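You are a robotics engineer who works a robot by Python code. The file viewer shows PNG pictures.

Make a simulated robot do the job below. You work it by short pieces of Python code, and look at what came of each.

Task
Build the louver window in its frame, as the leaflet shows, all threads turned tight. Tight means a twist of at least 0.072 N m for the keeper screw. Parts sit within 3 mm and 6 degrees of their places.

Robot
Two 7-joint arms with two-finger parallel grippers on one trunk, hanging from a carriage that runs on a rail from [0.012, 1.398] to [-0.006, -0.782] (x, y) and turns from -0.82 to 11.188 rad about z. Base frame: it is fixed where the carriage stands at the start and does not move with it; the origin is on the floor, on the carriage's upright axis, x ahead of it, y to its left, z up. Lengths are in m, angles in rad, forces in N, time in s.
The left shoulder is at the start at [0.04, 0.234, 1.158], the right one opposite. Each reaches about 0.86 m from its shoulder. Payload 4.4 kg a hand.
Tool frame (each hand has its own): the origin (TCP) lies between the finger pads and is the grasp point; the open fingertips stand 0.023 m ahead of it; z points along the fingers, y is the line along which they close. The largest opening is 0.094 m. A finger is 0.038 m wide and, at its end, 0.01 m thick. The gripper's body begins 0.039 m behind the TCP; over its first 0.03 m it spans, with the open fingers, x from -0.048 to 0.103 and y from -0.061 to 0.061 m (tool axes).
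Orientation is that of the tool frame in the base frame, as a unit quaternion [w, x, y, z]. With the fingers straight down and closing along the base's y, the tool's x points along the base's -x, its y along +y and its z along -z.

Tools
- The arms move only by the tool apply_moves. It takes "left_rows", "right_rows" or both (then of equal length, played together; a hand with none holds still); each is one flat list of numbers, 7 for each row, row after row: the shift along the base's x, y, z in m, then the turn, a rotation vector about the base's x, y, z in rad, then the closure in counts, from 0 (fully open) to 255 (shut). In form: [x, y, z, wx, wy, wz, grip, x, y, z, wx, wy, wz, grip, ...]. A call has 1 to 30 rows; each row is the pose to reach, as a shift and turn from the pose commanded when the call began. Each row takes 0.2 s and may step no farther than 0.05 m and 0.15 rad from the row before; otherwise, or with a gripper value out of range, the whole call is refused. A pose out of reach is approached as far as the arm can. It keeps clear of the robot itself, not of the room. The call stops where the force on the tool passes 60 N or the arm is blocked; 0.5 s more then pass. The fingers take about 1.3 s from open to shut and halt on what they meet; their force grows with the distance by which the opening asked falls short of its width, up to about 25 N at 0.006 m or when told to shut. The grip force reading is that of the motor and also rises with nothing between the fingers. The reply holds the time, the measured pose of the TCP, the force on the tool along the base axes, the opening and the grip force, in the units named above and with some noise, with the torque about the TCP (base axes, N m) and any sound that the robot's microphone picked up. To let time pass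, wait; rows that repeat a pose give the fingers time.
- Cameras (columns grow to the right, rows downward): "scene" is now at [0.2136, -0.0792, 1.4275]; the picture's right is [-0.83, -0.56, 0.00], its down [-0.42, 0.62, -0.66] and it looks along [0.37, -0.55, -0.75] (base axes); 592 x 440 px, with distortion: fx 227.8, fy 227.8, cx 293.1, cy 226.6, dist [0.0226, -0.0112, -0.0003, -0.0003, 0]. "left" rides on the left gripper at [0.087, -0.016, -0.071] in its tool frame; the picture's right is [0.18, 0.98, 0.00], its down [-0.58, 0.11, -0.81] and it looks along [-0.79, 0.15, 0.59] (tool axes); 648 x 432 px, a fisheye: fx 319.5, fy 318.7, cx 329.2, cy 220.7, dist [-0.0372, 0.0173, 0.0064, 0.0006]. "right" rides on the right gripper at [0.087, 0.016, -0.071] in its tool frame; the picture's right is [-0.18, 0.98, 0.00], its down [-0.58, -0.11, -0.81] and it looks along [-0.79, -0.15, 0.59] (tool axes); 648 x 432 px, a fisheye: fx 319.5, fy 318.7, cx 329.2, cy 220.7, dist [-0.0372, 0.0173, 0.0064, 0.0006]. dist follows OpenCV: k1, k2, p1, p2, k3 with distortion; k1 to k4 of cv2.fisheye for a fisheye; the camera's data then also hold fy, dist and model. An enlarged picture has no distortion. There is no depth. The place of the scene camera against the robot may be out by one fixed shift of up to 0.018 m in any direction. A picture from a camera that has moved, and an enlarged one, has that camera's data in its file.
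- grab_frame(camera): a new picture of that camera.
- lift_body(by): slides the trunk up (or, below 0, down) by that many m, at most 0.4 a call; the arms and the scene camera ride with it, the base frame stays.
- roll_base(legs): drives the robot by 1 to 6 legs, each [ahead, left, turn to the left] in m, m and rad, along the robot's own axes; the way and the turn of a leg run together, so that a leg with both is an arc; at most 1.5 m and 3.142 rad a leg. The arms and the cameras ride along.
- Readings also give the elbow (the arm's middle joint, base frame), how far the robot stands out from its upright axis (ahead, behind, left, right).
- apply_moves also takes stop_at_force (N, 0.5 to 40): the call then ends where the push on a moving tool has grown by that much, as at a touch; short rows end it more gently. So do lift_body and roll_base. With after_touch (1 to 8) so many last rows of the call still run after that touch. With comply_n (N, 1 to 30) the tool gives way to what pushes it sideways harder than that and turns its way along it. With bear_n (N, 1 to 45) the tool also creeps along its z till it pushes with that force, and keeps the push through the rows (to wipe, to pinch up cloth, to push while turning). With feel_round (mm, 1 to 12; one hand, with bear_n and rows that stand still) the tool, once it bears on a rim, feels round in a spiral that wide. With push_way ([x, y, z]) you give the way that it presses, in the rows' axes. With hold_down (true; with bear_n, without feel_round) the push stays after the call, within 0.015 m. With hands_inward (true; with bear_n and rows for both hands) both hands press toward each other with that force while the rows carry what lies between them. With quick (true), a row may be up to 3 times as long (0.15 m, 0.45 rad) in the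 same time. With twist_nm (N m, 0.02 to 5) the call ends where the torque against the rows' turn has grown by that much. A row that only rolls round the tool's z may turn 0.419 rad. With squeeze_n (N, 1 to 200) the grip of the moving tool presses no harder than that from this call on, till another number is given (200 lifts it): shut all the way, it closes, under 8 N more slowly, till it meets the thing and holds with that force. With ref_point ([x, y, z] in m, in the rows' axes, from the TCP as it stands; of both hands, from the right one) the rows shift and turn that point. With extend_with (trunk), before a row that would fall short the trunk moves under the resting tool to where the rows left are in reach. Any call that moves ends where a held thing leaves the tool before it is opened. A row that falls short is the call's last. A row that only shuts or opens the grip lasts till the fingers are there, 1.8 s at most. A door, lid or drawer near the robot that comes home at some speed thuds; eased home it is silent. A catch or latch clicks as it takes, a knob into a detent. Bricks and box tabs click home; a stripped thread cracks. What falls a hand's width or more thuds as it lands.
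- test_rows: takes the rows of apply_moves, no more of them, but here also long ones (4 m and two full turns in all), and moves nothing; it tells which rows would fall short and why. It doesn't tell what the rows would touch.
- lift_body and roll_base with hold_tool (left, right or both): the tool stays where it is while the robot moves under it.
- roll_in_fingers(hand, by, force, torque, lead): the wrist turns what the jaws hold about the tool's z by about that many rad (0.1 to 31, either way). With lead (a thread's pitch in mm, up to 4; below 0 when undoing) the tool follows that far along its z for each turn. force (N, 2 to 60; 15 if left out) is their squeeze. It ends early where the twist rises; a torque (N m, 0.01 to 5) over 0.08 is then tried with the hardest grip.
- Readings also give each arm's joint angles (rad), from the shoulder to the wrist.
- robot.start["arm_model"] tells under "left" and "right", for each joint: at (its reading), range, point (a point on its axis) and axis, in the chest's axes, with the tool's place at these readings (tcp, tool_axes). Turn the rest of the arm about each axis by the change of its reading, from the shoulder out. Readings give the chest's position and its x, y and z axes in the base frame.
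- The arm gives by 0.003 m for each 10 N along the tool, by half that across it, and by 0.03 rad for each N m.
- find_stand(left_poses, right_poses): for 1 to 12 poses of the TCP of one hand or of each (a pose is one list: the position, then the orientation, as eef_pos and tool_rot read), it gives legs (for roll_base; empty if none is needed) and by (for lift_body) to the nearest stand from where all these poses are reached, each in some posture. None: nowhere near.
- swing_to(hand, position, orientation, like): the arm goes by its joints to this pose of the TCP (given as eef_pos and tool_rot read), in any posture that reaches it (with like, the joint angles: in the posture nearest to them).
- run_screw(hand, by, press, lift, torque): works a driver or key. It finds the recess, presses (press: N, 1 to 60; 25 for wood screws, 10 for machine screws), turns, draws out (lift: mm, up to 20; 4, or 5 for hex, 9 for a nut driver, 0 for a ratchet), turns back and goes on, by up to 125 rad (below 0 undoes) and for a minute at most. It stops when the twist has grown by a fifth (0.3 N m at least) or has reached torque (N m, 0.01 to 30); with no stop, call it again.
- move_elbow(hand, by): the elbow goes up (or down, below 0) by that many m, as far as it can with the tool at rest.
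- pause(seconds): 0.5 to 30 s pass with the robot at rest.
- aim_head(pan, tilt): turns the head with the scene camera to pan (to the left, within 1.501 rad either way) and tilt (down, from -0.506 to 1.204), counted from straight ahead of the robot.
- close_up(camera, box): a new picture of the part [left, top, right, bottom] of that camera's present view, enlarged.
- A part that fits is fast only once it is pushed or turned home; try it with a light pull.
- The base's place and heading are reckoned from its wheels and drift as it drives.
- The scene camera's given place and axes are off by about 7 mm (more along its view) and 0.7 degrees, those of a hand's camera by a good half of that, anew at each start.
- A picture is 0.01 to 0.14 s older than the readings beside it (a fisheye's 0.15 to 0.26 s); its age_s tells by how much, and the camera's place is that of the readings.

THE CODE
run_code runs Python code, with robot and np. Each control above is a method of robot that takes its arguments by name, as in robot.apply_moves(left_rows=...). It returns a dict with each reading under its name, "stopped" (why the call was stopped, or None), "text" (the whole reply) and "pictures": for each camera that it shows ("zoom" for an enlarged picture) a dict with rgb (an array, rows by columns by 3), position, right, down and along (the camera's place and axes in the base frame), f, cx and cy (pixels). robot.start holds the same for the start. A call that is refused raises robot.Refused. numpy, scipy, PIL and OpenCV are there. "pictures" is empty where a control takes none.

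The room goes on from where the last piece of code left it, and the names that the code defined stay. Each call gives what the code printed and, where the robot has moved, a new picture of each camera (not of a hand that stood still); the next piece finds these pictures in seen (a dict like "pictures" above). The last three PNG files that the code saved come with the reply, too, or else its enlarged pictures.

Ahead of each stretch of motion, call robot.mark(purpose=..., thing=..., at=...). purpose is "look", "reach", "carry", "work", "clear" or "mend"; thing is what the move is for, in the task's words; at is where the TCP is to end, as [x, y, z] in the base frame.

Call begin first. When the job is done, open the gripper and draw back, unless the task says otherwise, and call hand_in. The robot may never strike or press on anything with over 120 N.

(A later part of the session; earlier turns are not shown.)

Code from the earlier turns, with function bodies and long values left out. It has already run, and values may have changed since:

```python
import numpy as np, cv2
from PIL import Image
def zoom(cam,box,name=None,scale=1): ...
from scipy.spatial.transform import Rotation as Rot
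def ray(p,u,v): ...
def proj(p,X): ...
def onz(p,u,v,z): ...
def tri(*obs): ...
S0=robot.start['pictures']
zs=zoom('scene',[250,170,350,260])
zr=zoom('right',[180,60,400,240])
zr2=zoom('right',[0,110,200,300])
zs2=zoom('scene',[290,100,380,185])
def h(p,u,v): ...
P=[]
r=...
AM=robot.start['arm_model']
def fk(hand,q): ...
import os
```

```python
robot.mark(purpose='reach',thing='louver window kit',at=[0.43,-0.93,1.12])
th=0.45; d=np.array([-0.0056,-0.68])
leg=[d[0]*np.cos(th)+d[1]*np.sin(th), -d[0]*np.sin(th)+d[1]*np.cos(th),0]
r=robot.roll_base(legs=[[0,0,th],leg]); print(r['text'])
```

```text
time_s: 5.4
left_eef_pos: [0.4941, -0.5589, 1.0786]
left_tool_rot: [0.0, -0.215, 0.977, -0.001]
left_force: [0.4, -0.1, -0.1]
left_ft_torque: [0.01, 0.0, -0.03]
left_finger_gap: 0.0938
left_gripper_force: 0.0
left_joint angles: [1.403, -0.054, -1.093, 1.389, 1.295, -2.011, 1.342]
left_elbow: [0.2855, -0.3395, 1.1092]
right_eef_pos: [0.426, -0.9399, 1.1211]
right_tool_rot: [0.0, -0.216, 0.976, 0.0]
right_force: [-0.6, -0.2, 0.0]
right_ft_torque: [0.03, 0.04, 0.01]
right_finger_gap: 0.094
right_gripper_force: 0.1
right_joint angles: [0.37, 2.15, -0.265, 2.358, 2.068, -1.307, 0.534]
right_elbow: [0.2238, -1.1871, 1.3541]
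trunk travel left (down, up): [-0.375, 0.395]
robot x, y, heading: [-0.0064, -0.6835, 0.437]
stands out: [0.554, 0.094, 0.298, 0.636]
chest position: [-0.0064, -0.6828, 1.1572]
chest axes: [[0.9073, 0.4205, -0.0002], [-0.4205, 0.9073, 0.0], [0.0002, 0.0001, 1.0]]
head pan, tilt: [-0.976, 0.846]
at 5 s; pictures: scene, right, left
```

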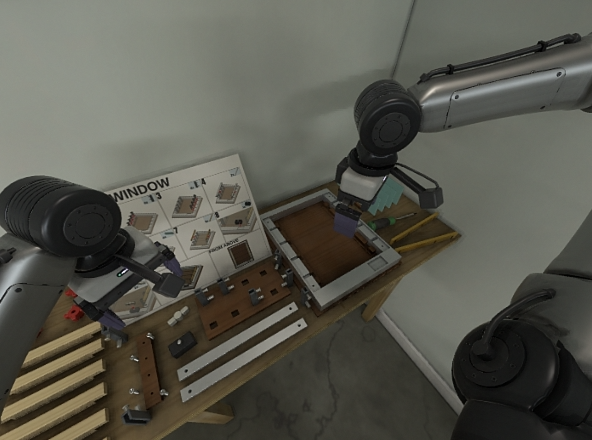

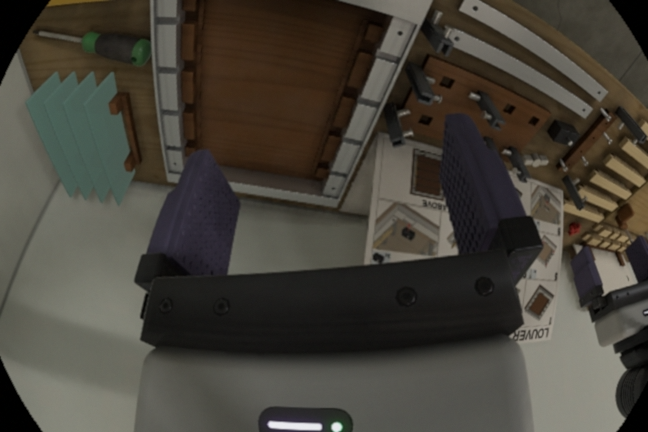

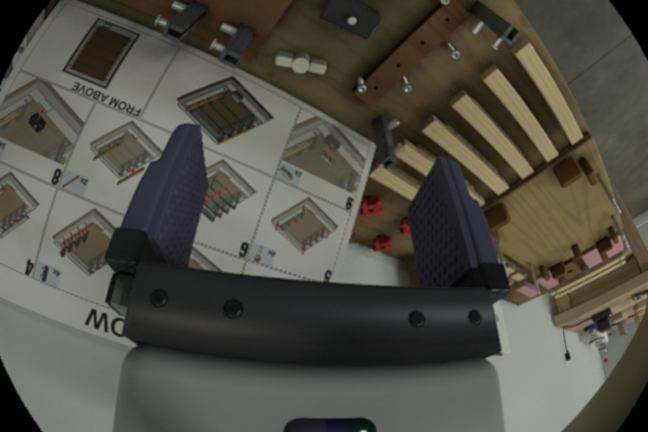

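```python
import pickle
Z={}
def zoom(cam,box,name=None,scale=2,gain=1.5):
    r=robot.close_up(camera=cam,box=[float(b) for b in box])
    z=r['pictures']['zoom']; z['scale']=scale; z['cam']=cam
    if name:
        Z[name]=z; show(z,name)
    return z
def show(z,name,gain=1.6,rgb=None):
    a=(z['rgb'] if rgb is None else rgb).astype(float)
    a=255*np.clip(a/255*gain,0,1)**0.85
    im=Image.fromarray(a.astype(np.uint8)); s=z.get('scale',1)
    if s!=1: im=im.resize((int(im.width*s),int(im.height*s)),Image.LANCZOS)
    im.save(name+'.png')
def H(n,u,v):
    p=Z[n]; s=p.get('scale',1); return (p,(u+.5)/s-.5,(v+.5)/s-.5)
zoom('scene',[255,185,405,315],'s1_frame'); zoom('scene',[360,170,470,265],'s1_bars'); zoom('scene',[185,245,325,350],'s1_clips')
```

```text
at 5 s; pictures: s1_frame.png, s1_bars.png, s1_clips.png
```

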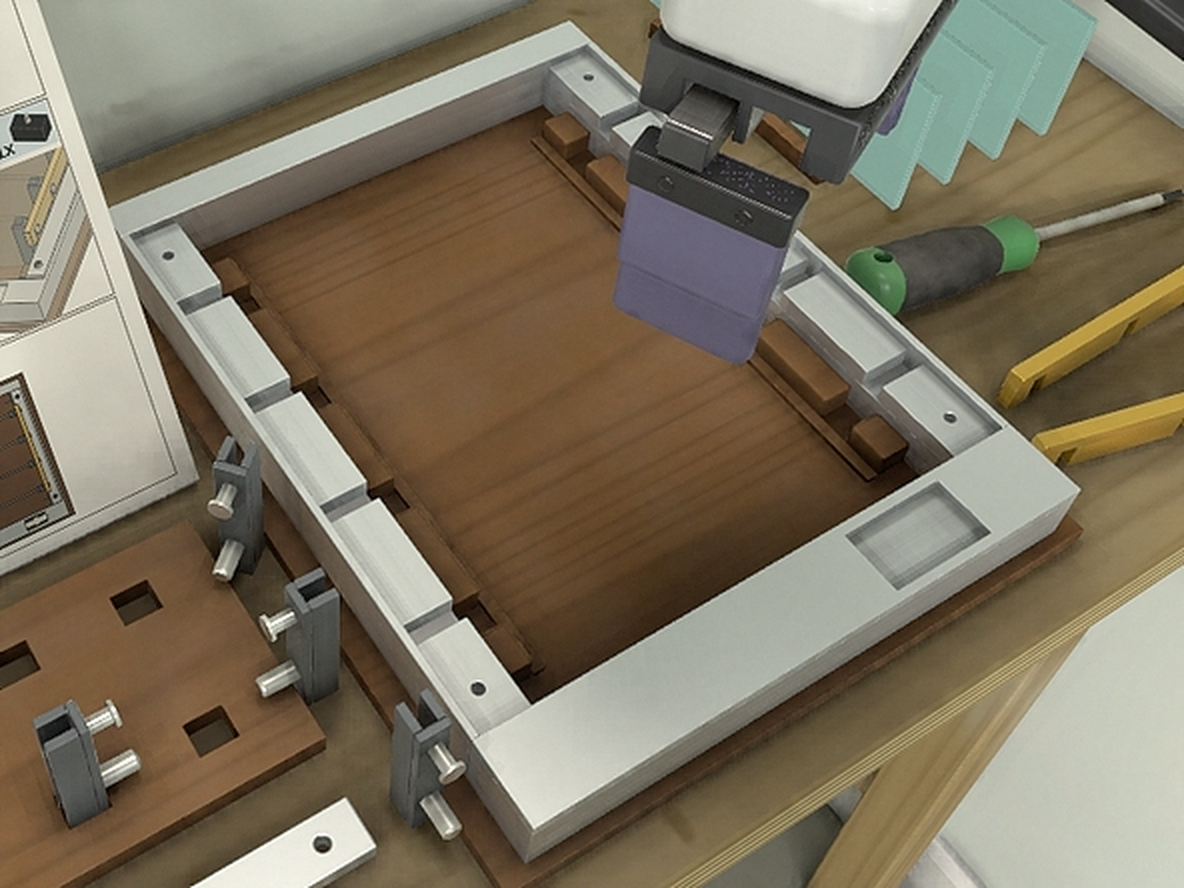

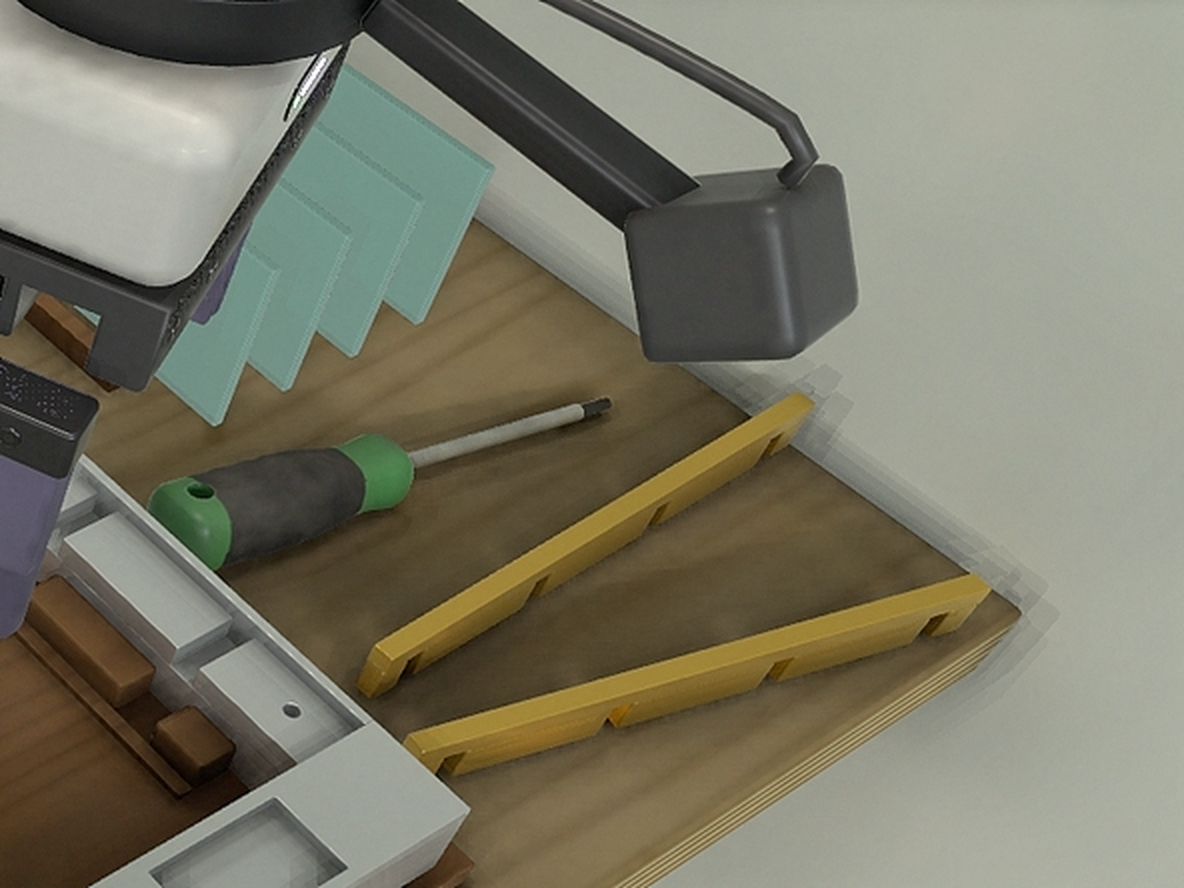

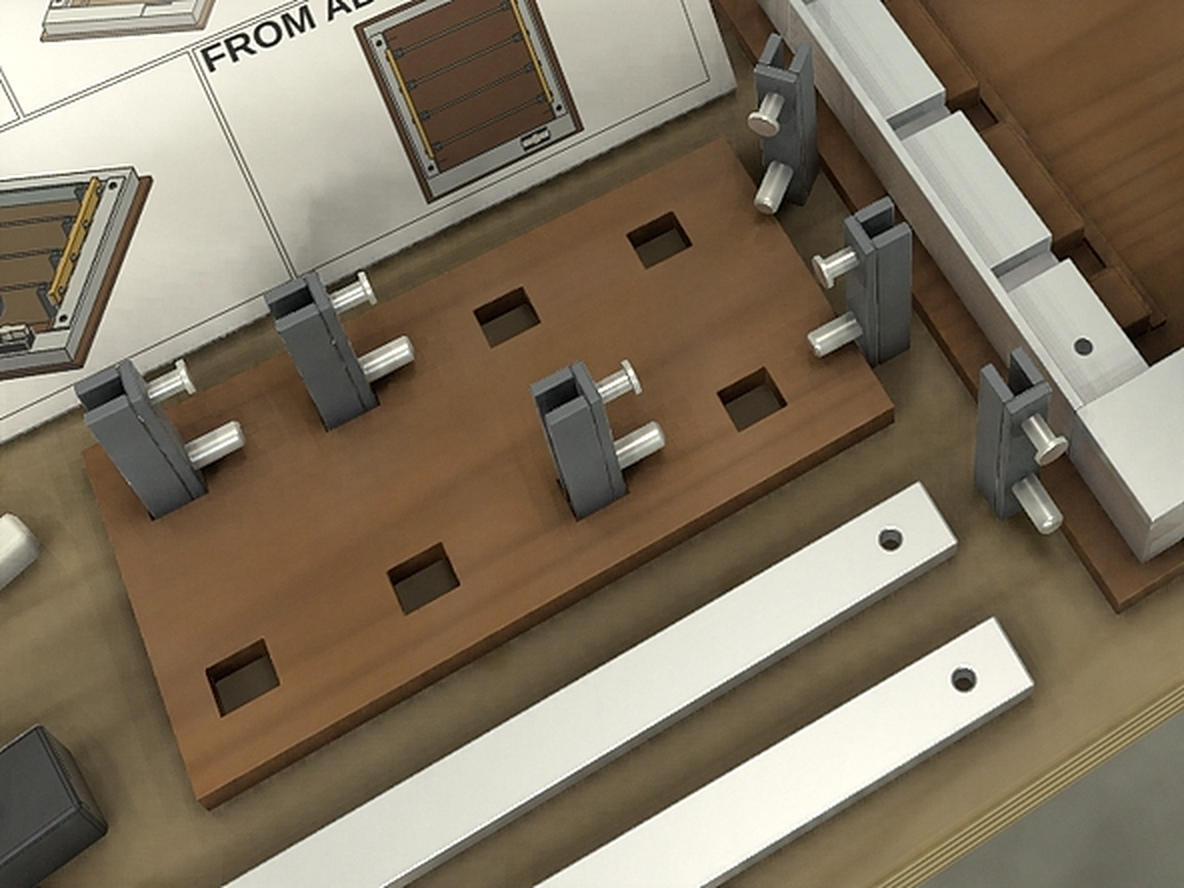

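```python
zoom('right',[290,0,470,200],'r1_jamb'); zoom('right',[20,0,210,210],'r1_far'); zoom('left',[165,55,285,165],'l1_leaf')
```

```text
at 5 s; pictures: r1_jamb.png, r1_far.png, l1_leaf.png
```

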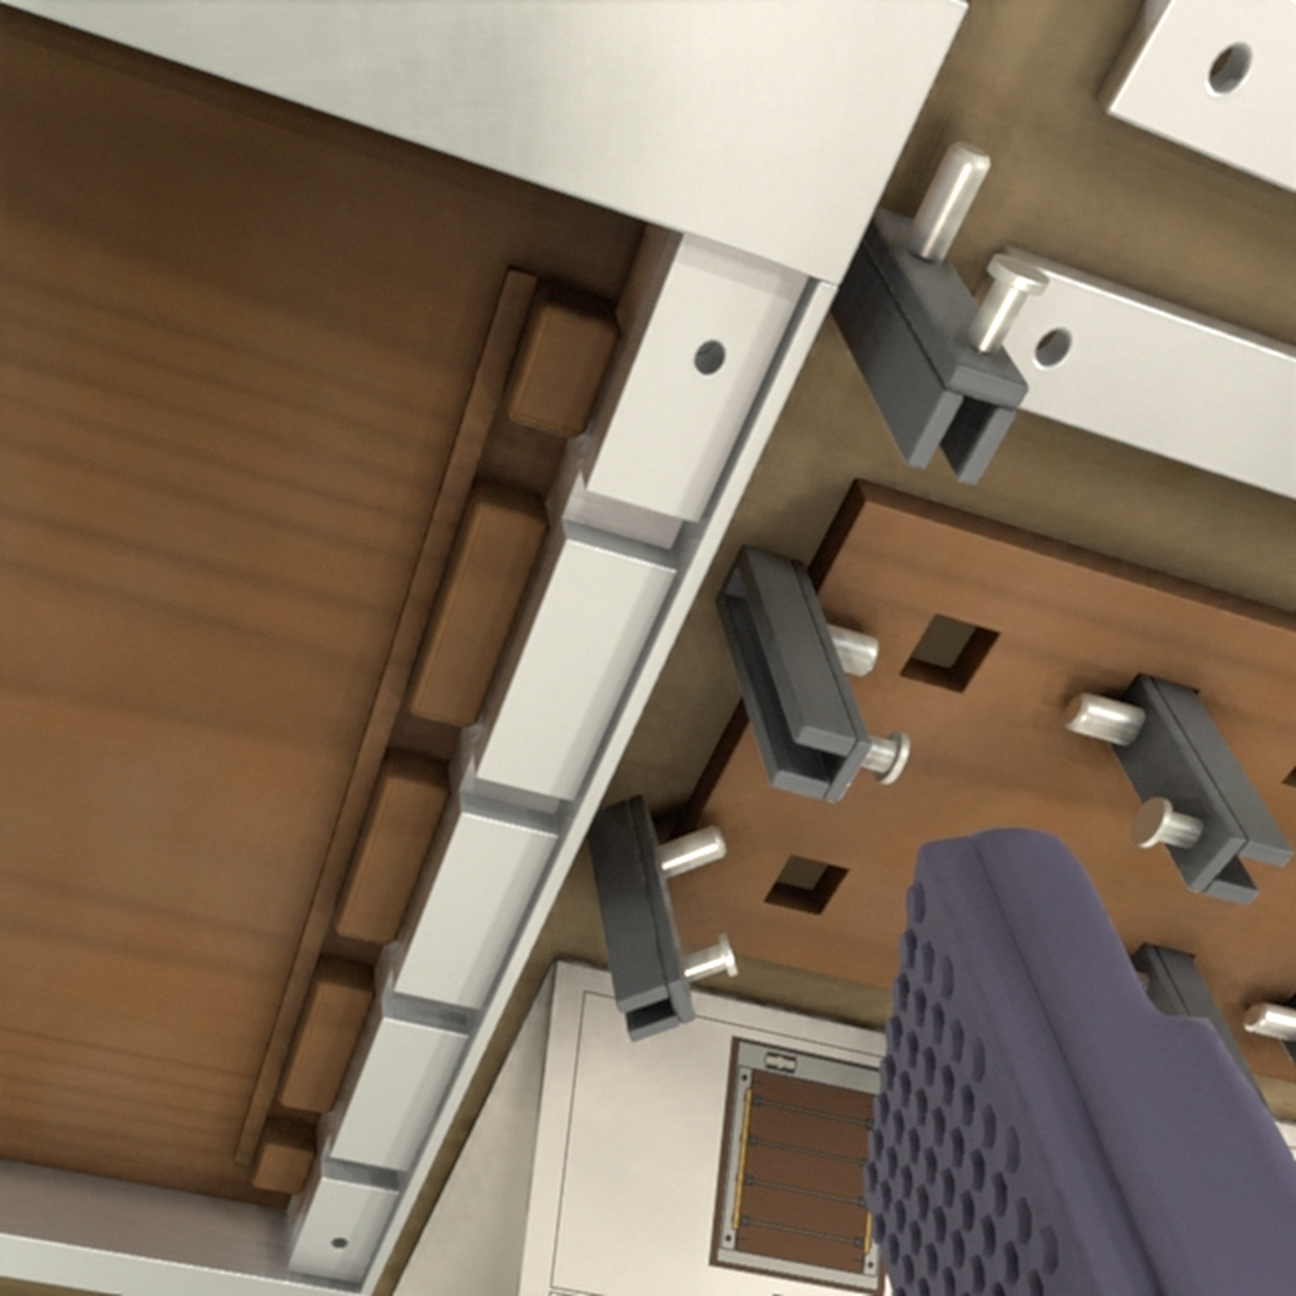

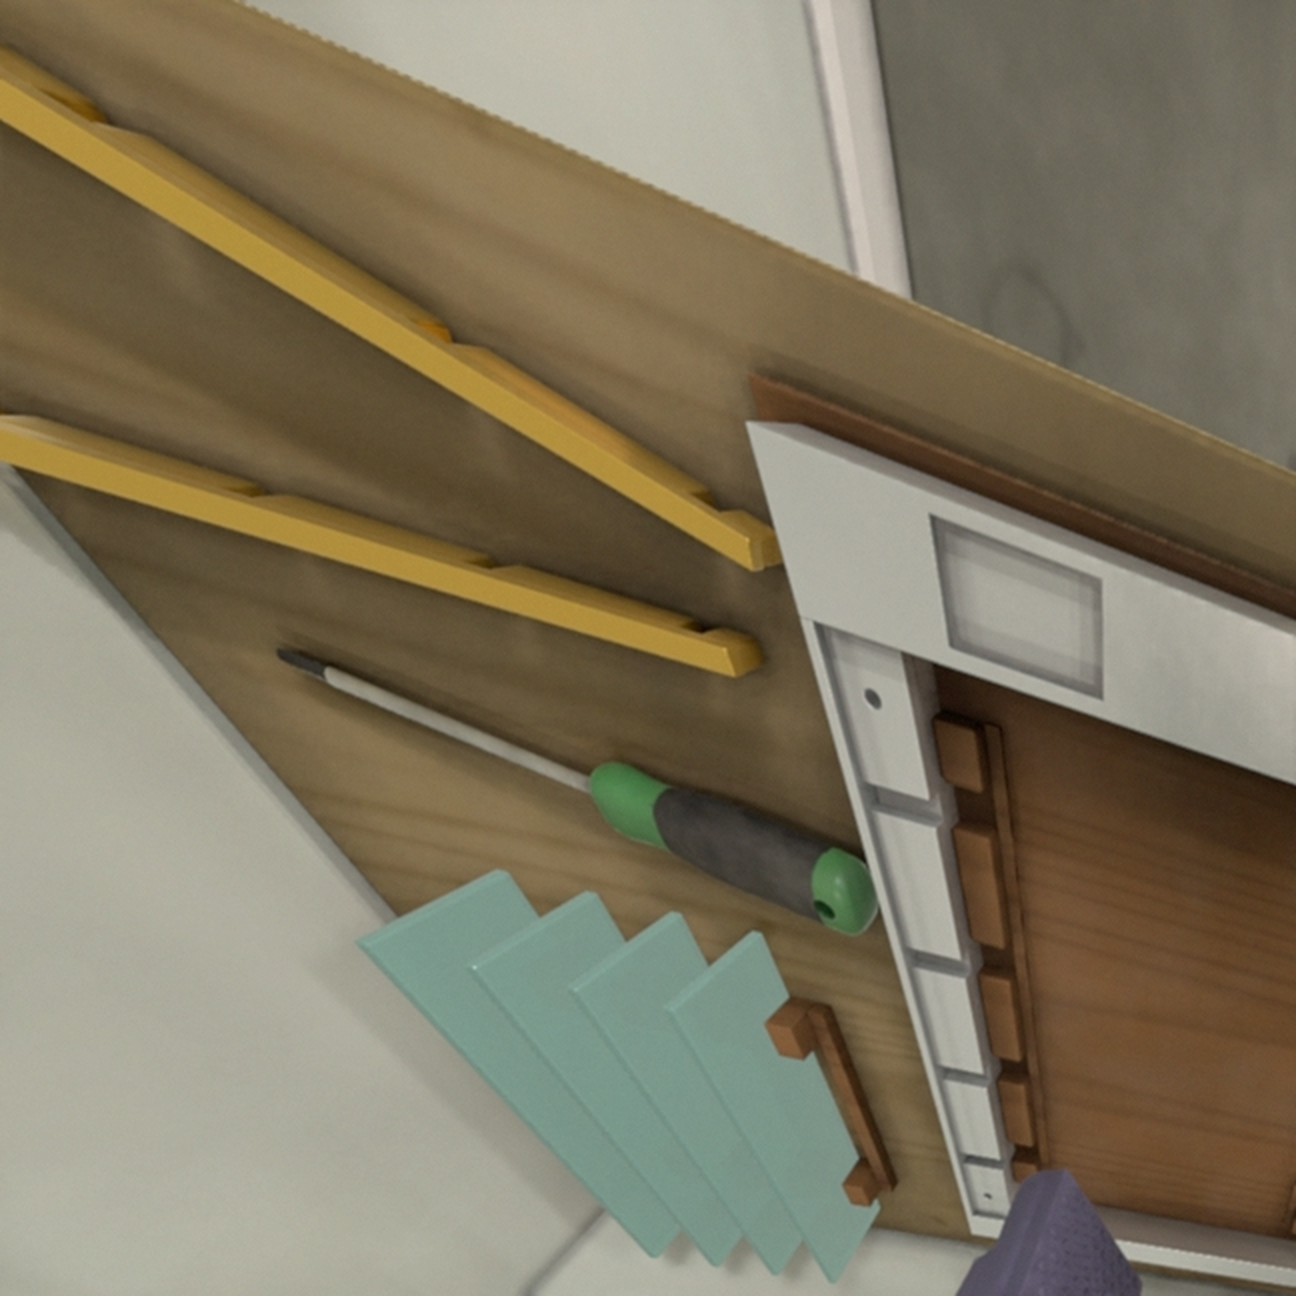

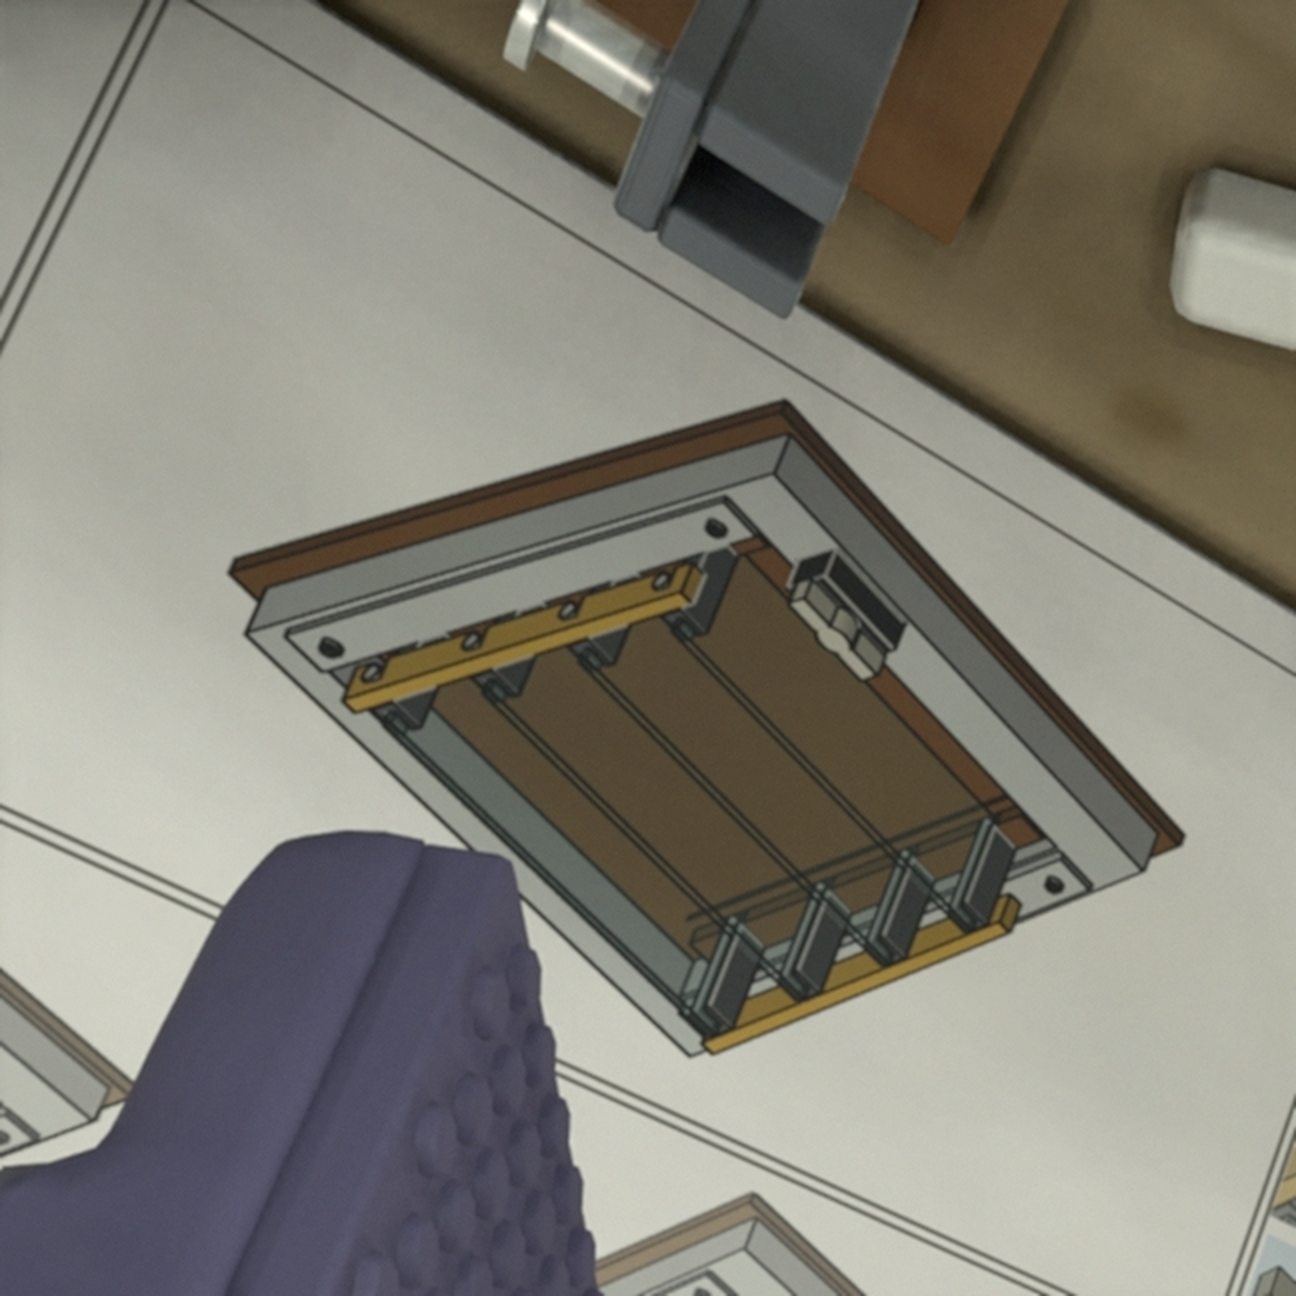

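```python
zoom('scene',[170,175,270,250],'s1_l1'); zoom('scene',[170,222,270,297],'s1_l2'); zoom('scene',[95,300,215,430],'s1_scr')
```

```text
at 5 s; pictures: s1_l1.png, s1_l2.png, s1_scr.png
```

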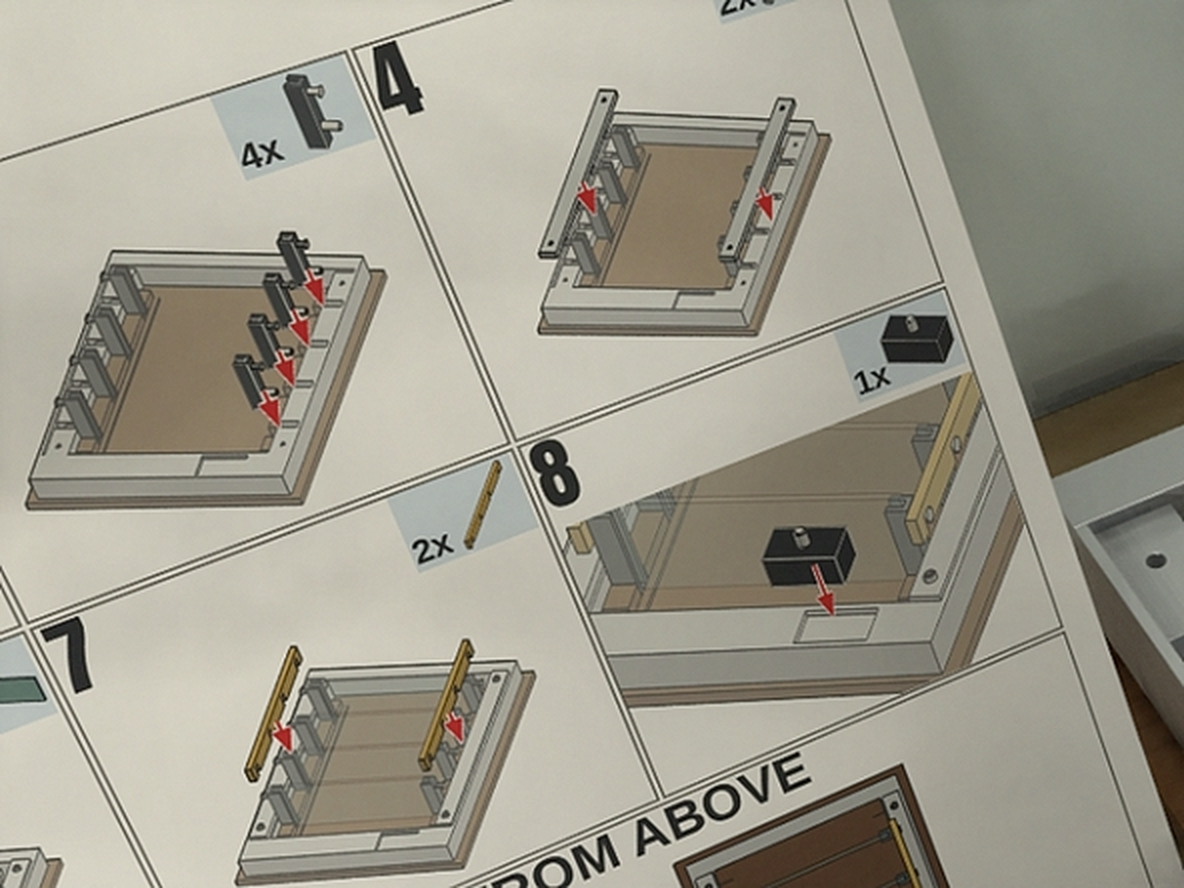

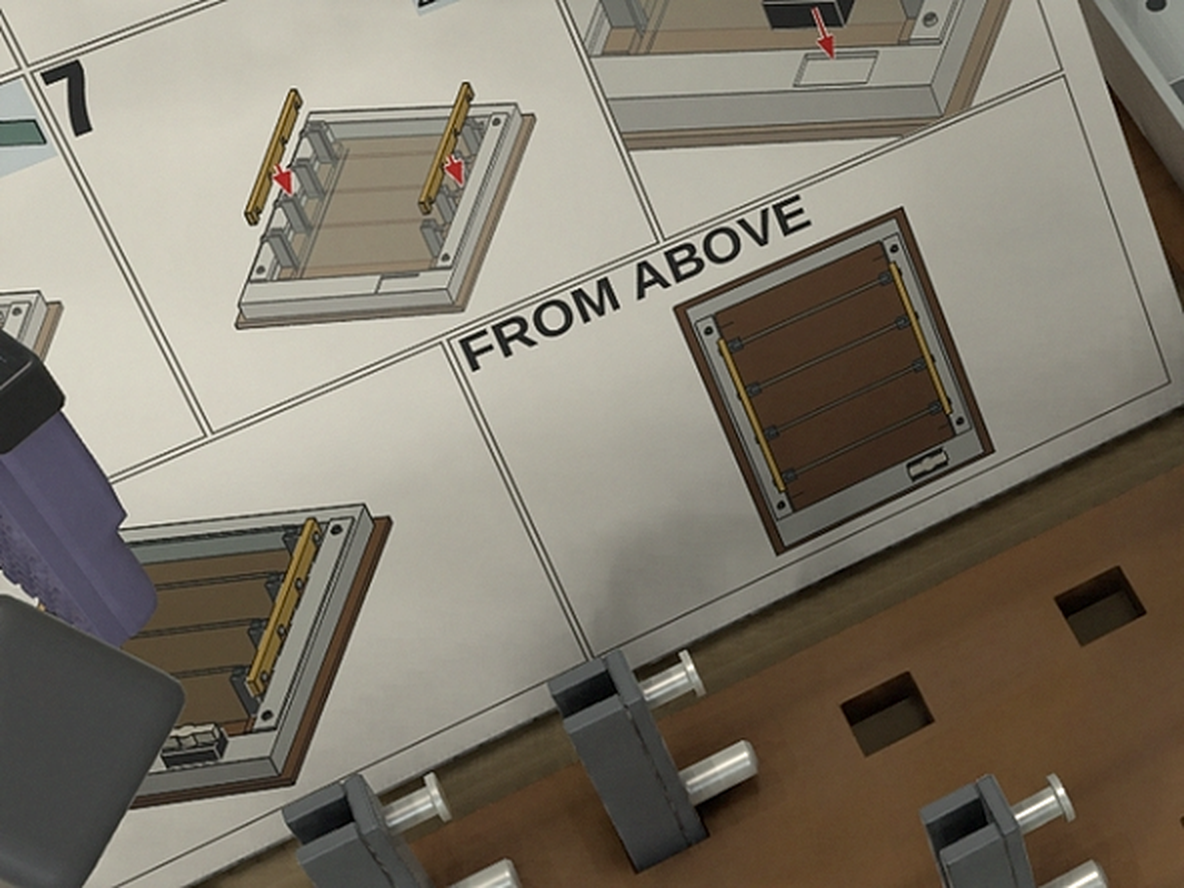

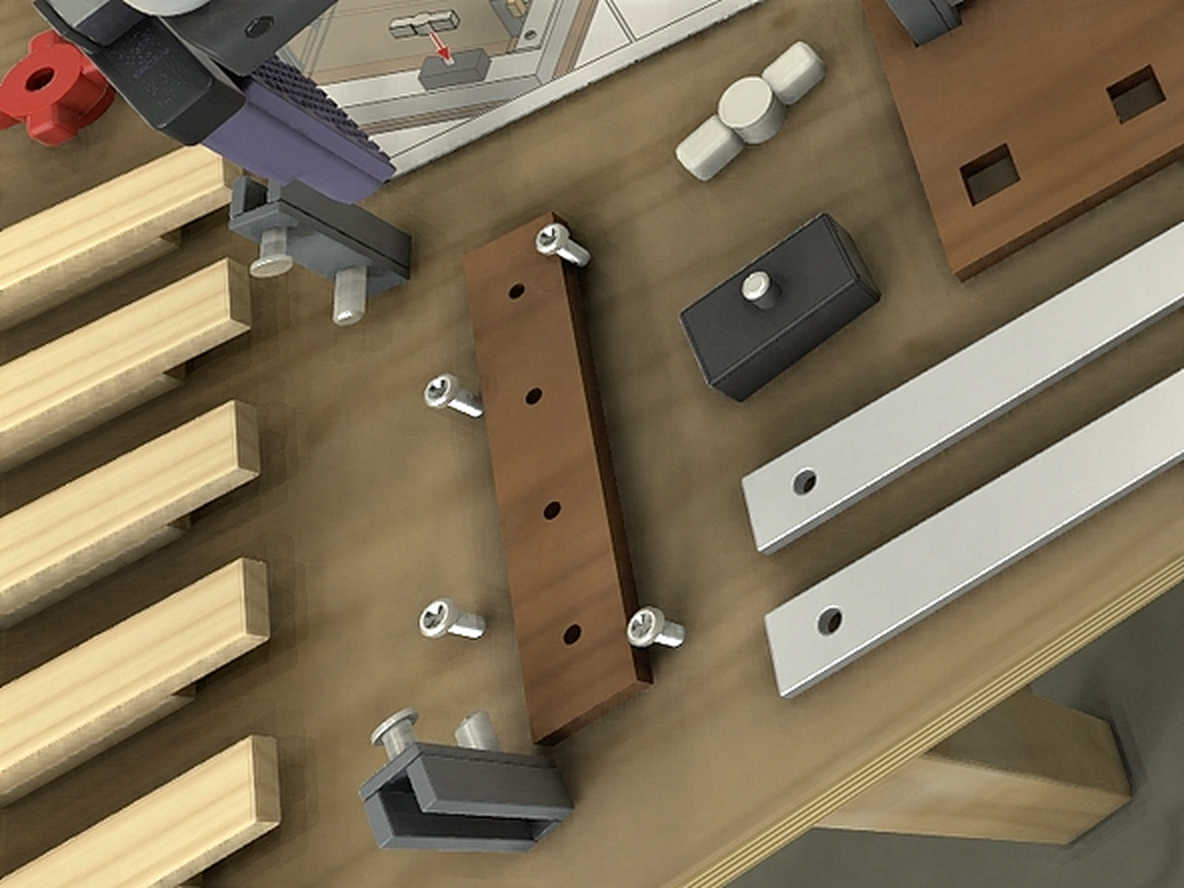

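```python
zoom('left',[265,0,445,180],'l1_a'); zoom('left',[400,0,540,110],'l1_b'); zoom('left',[0,0,150,170],'l1_c')
```

```text
at 5 s; pictures: l1_a.png, l1_b.png, l1_c.png
```

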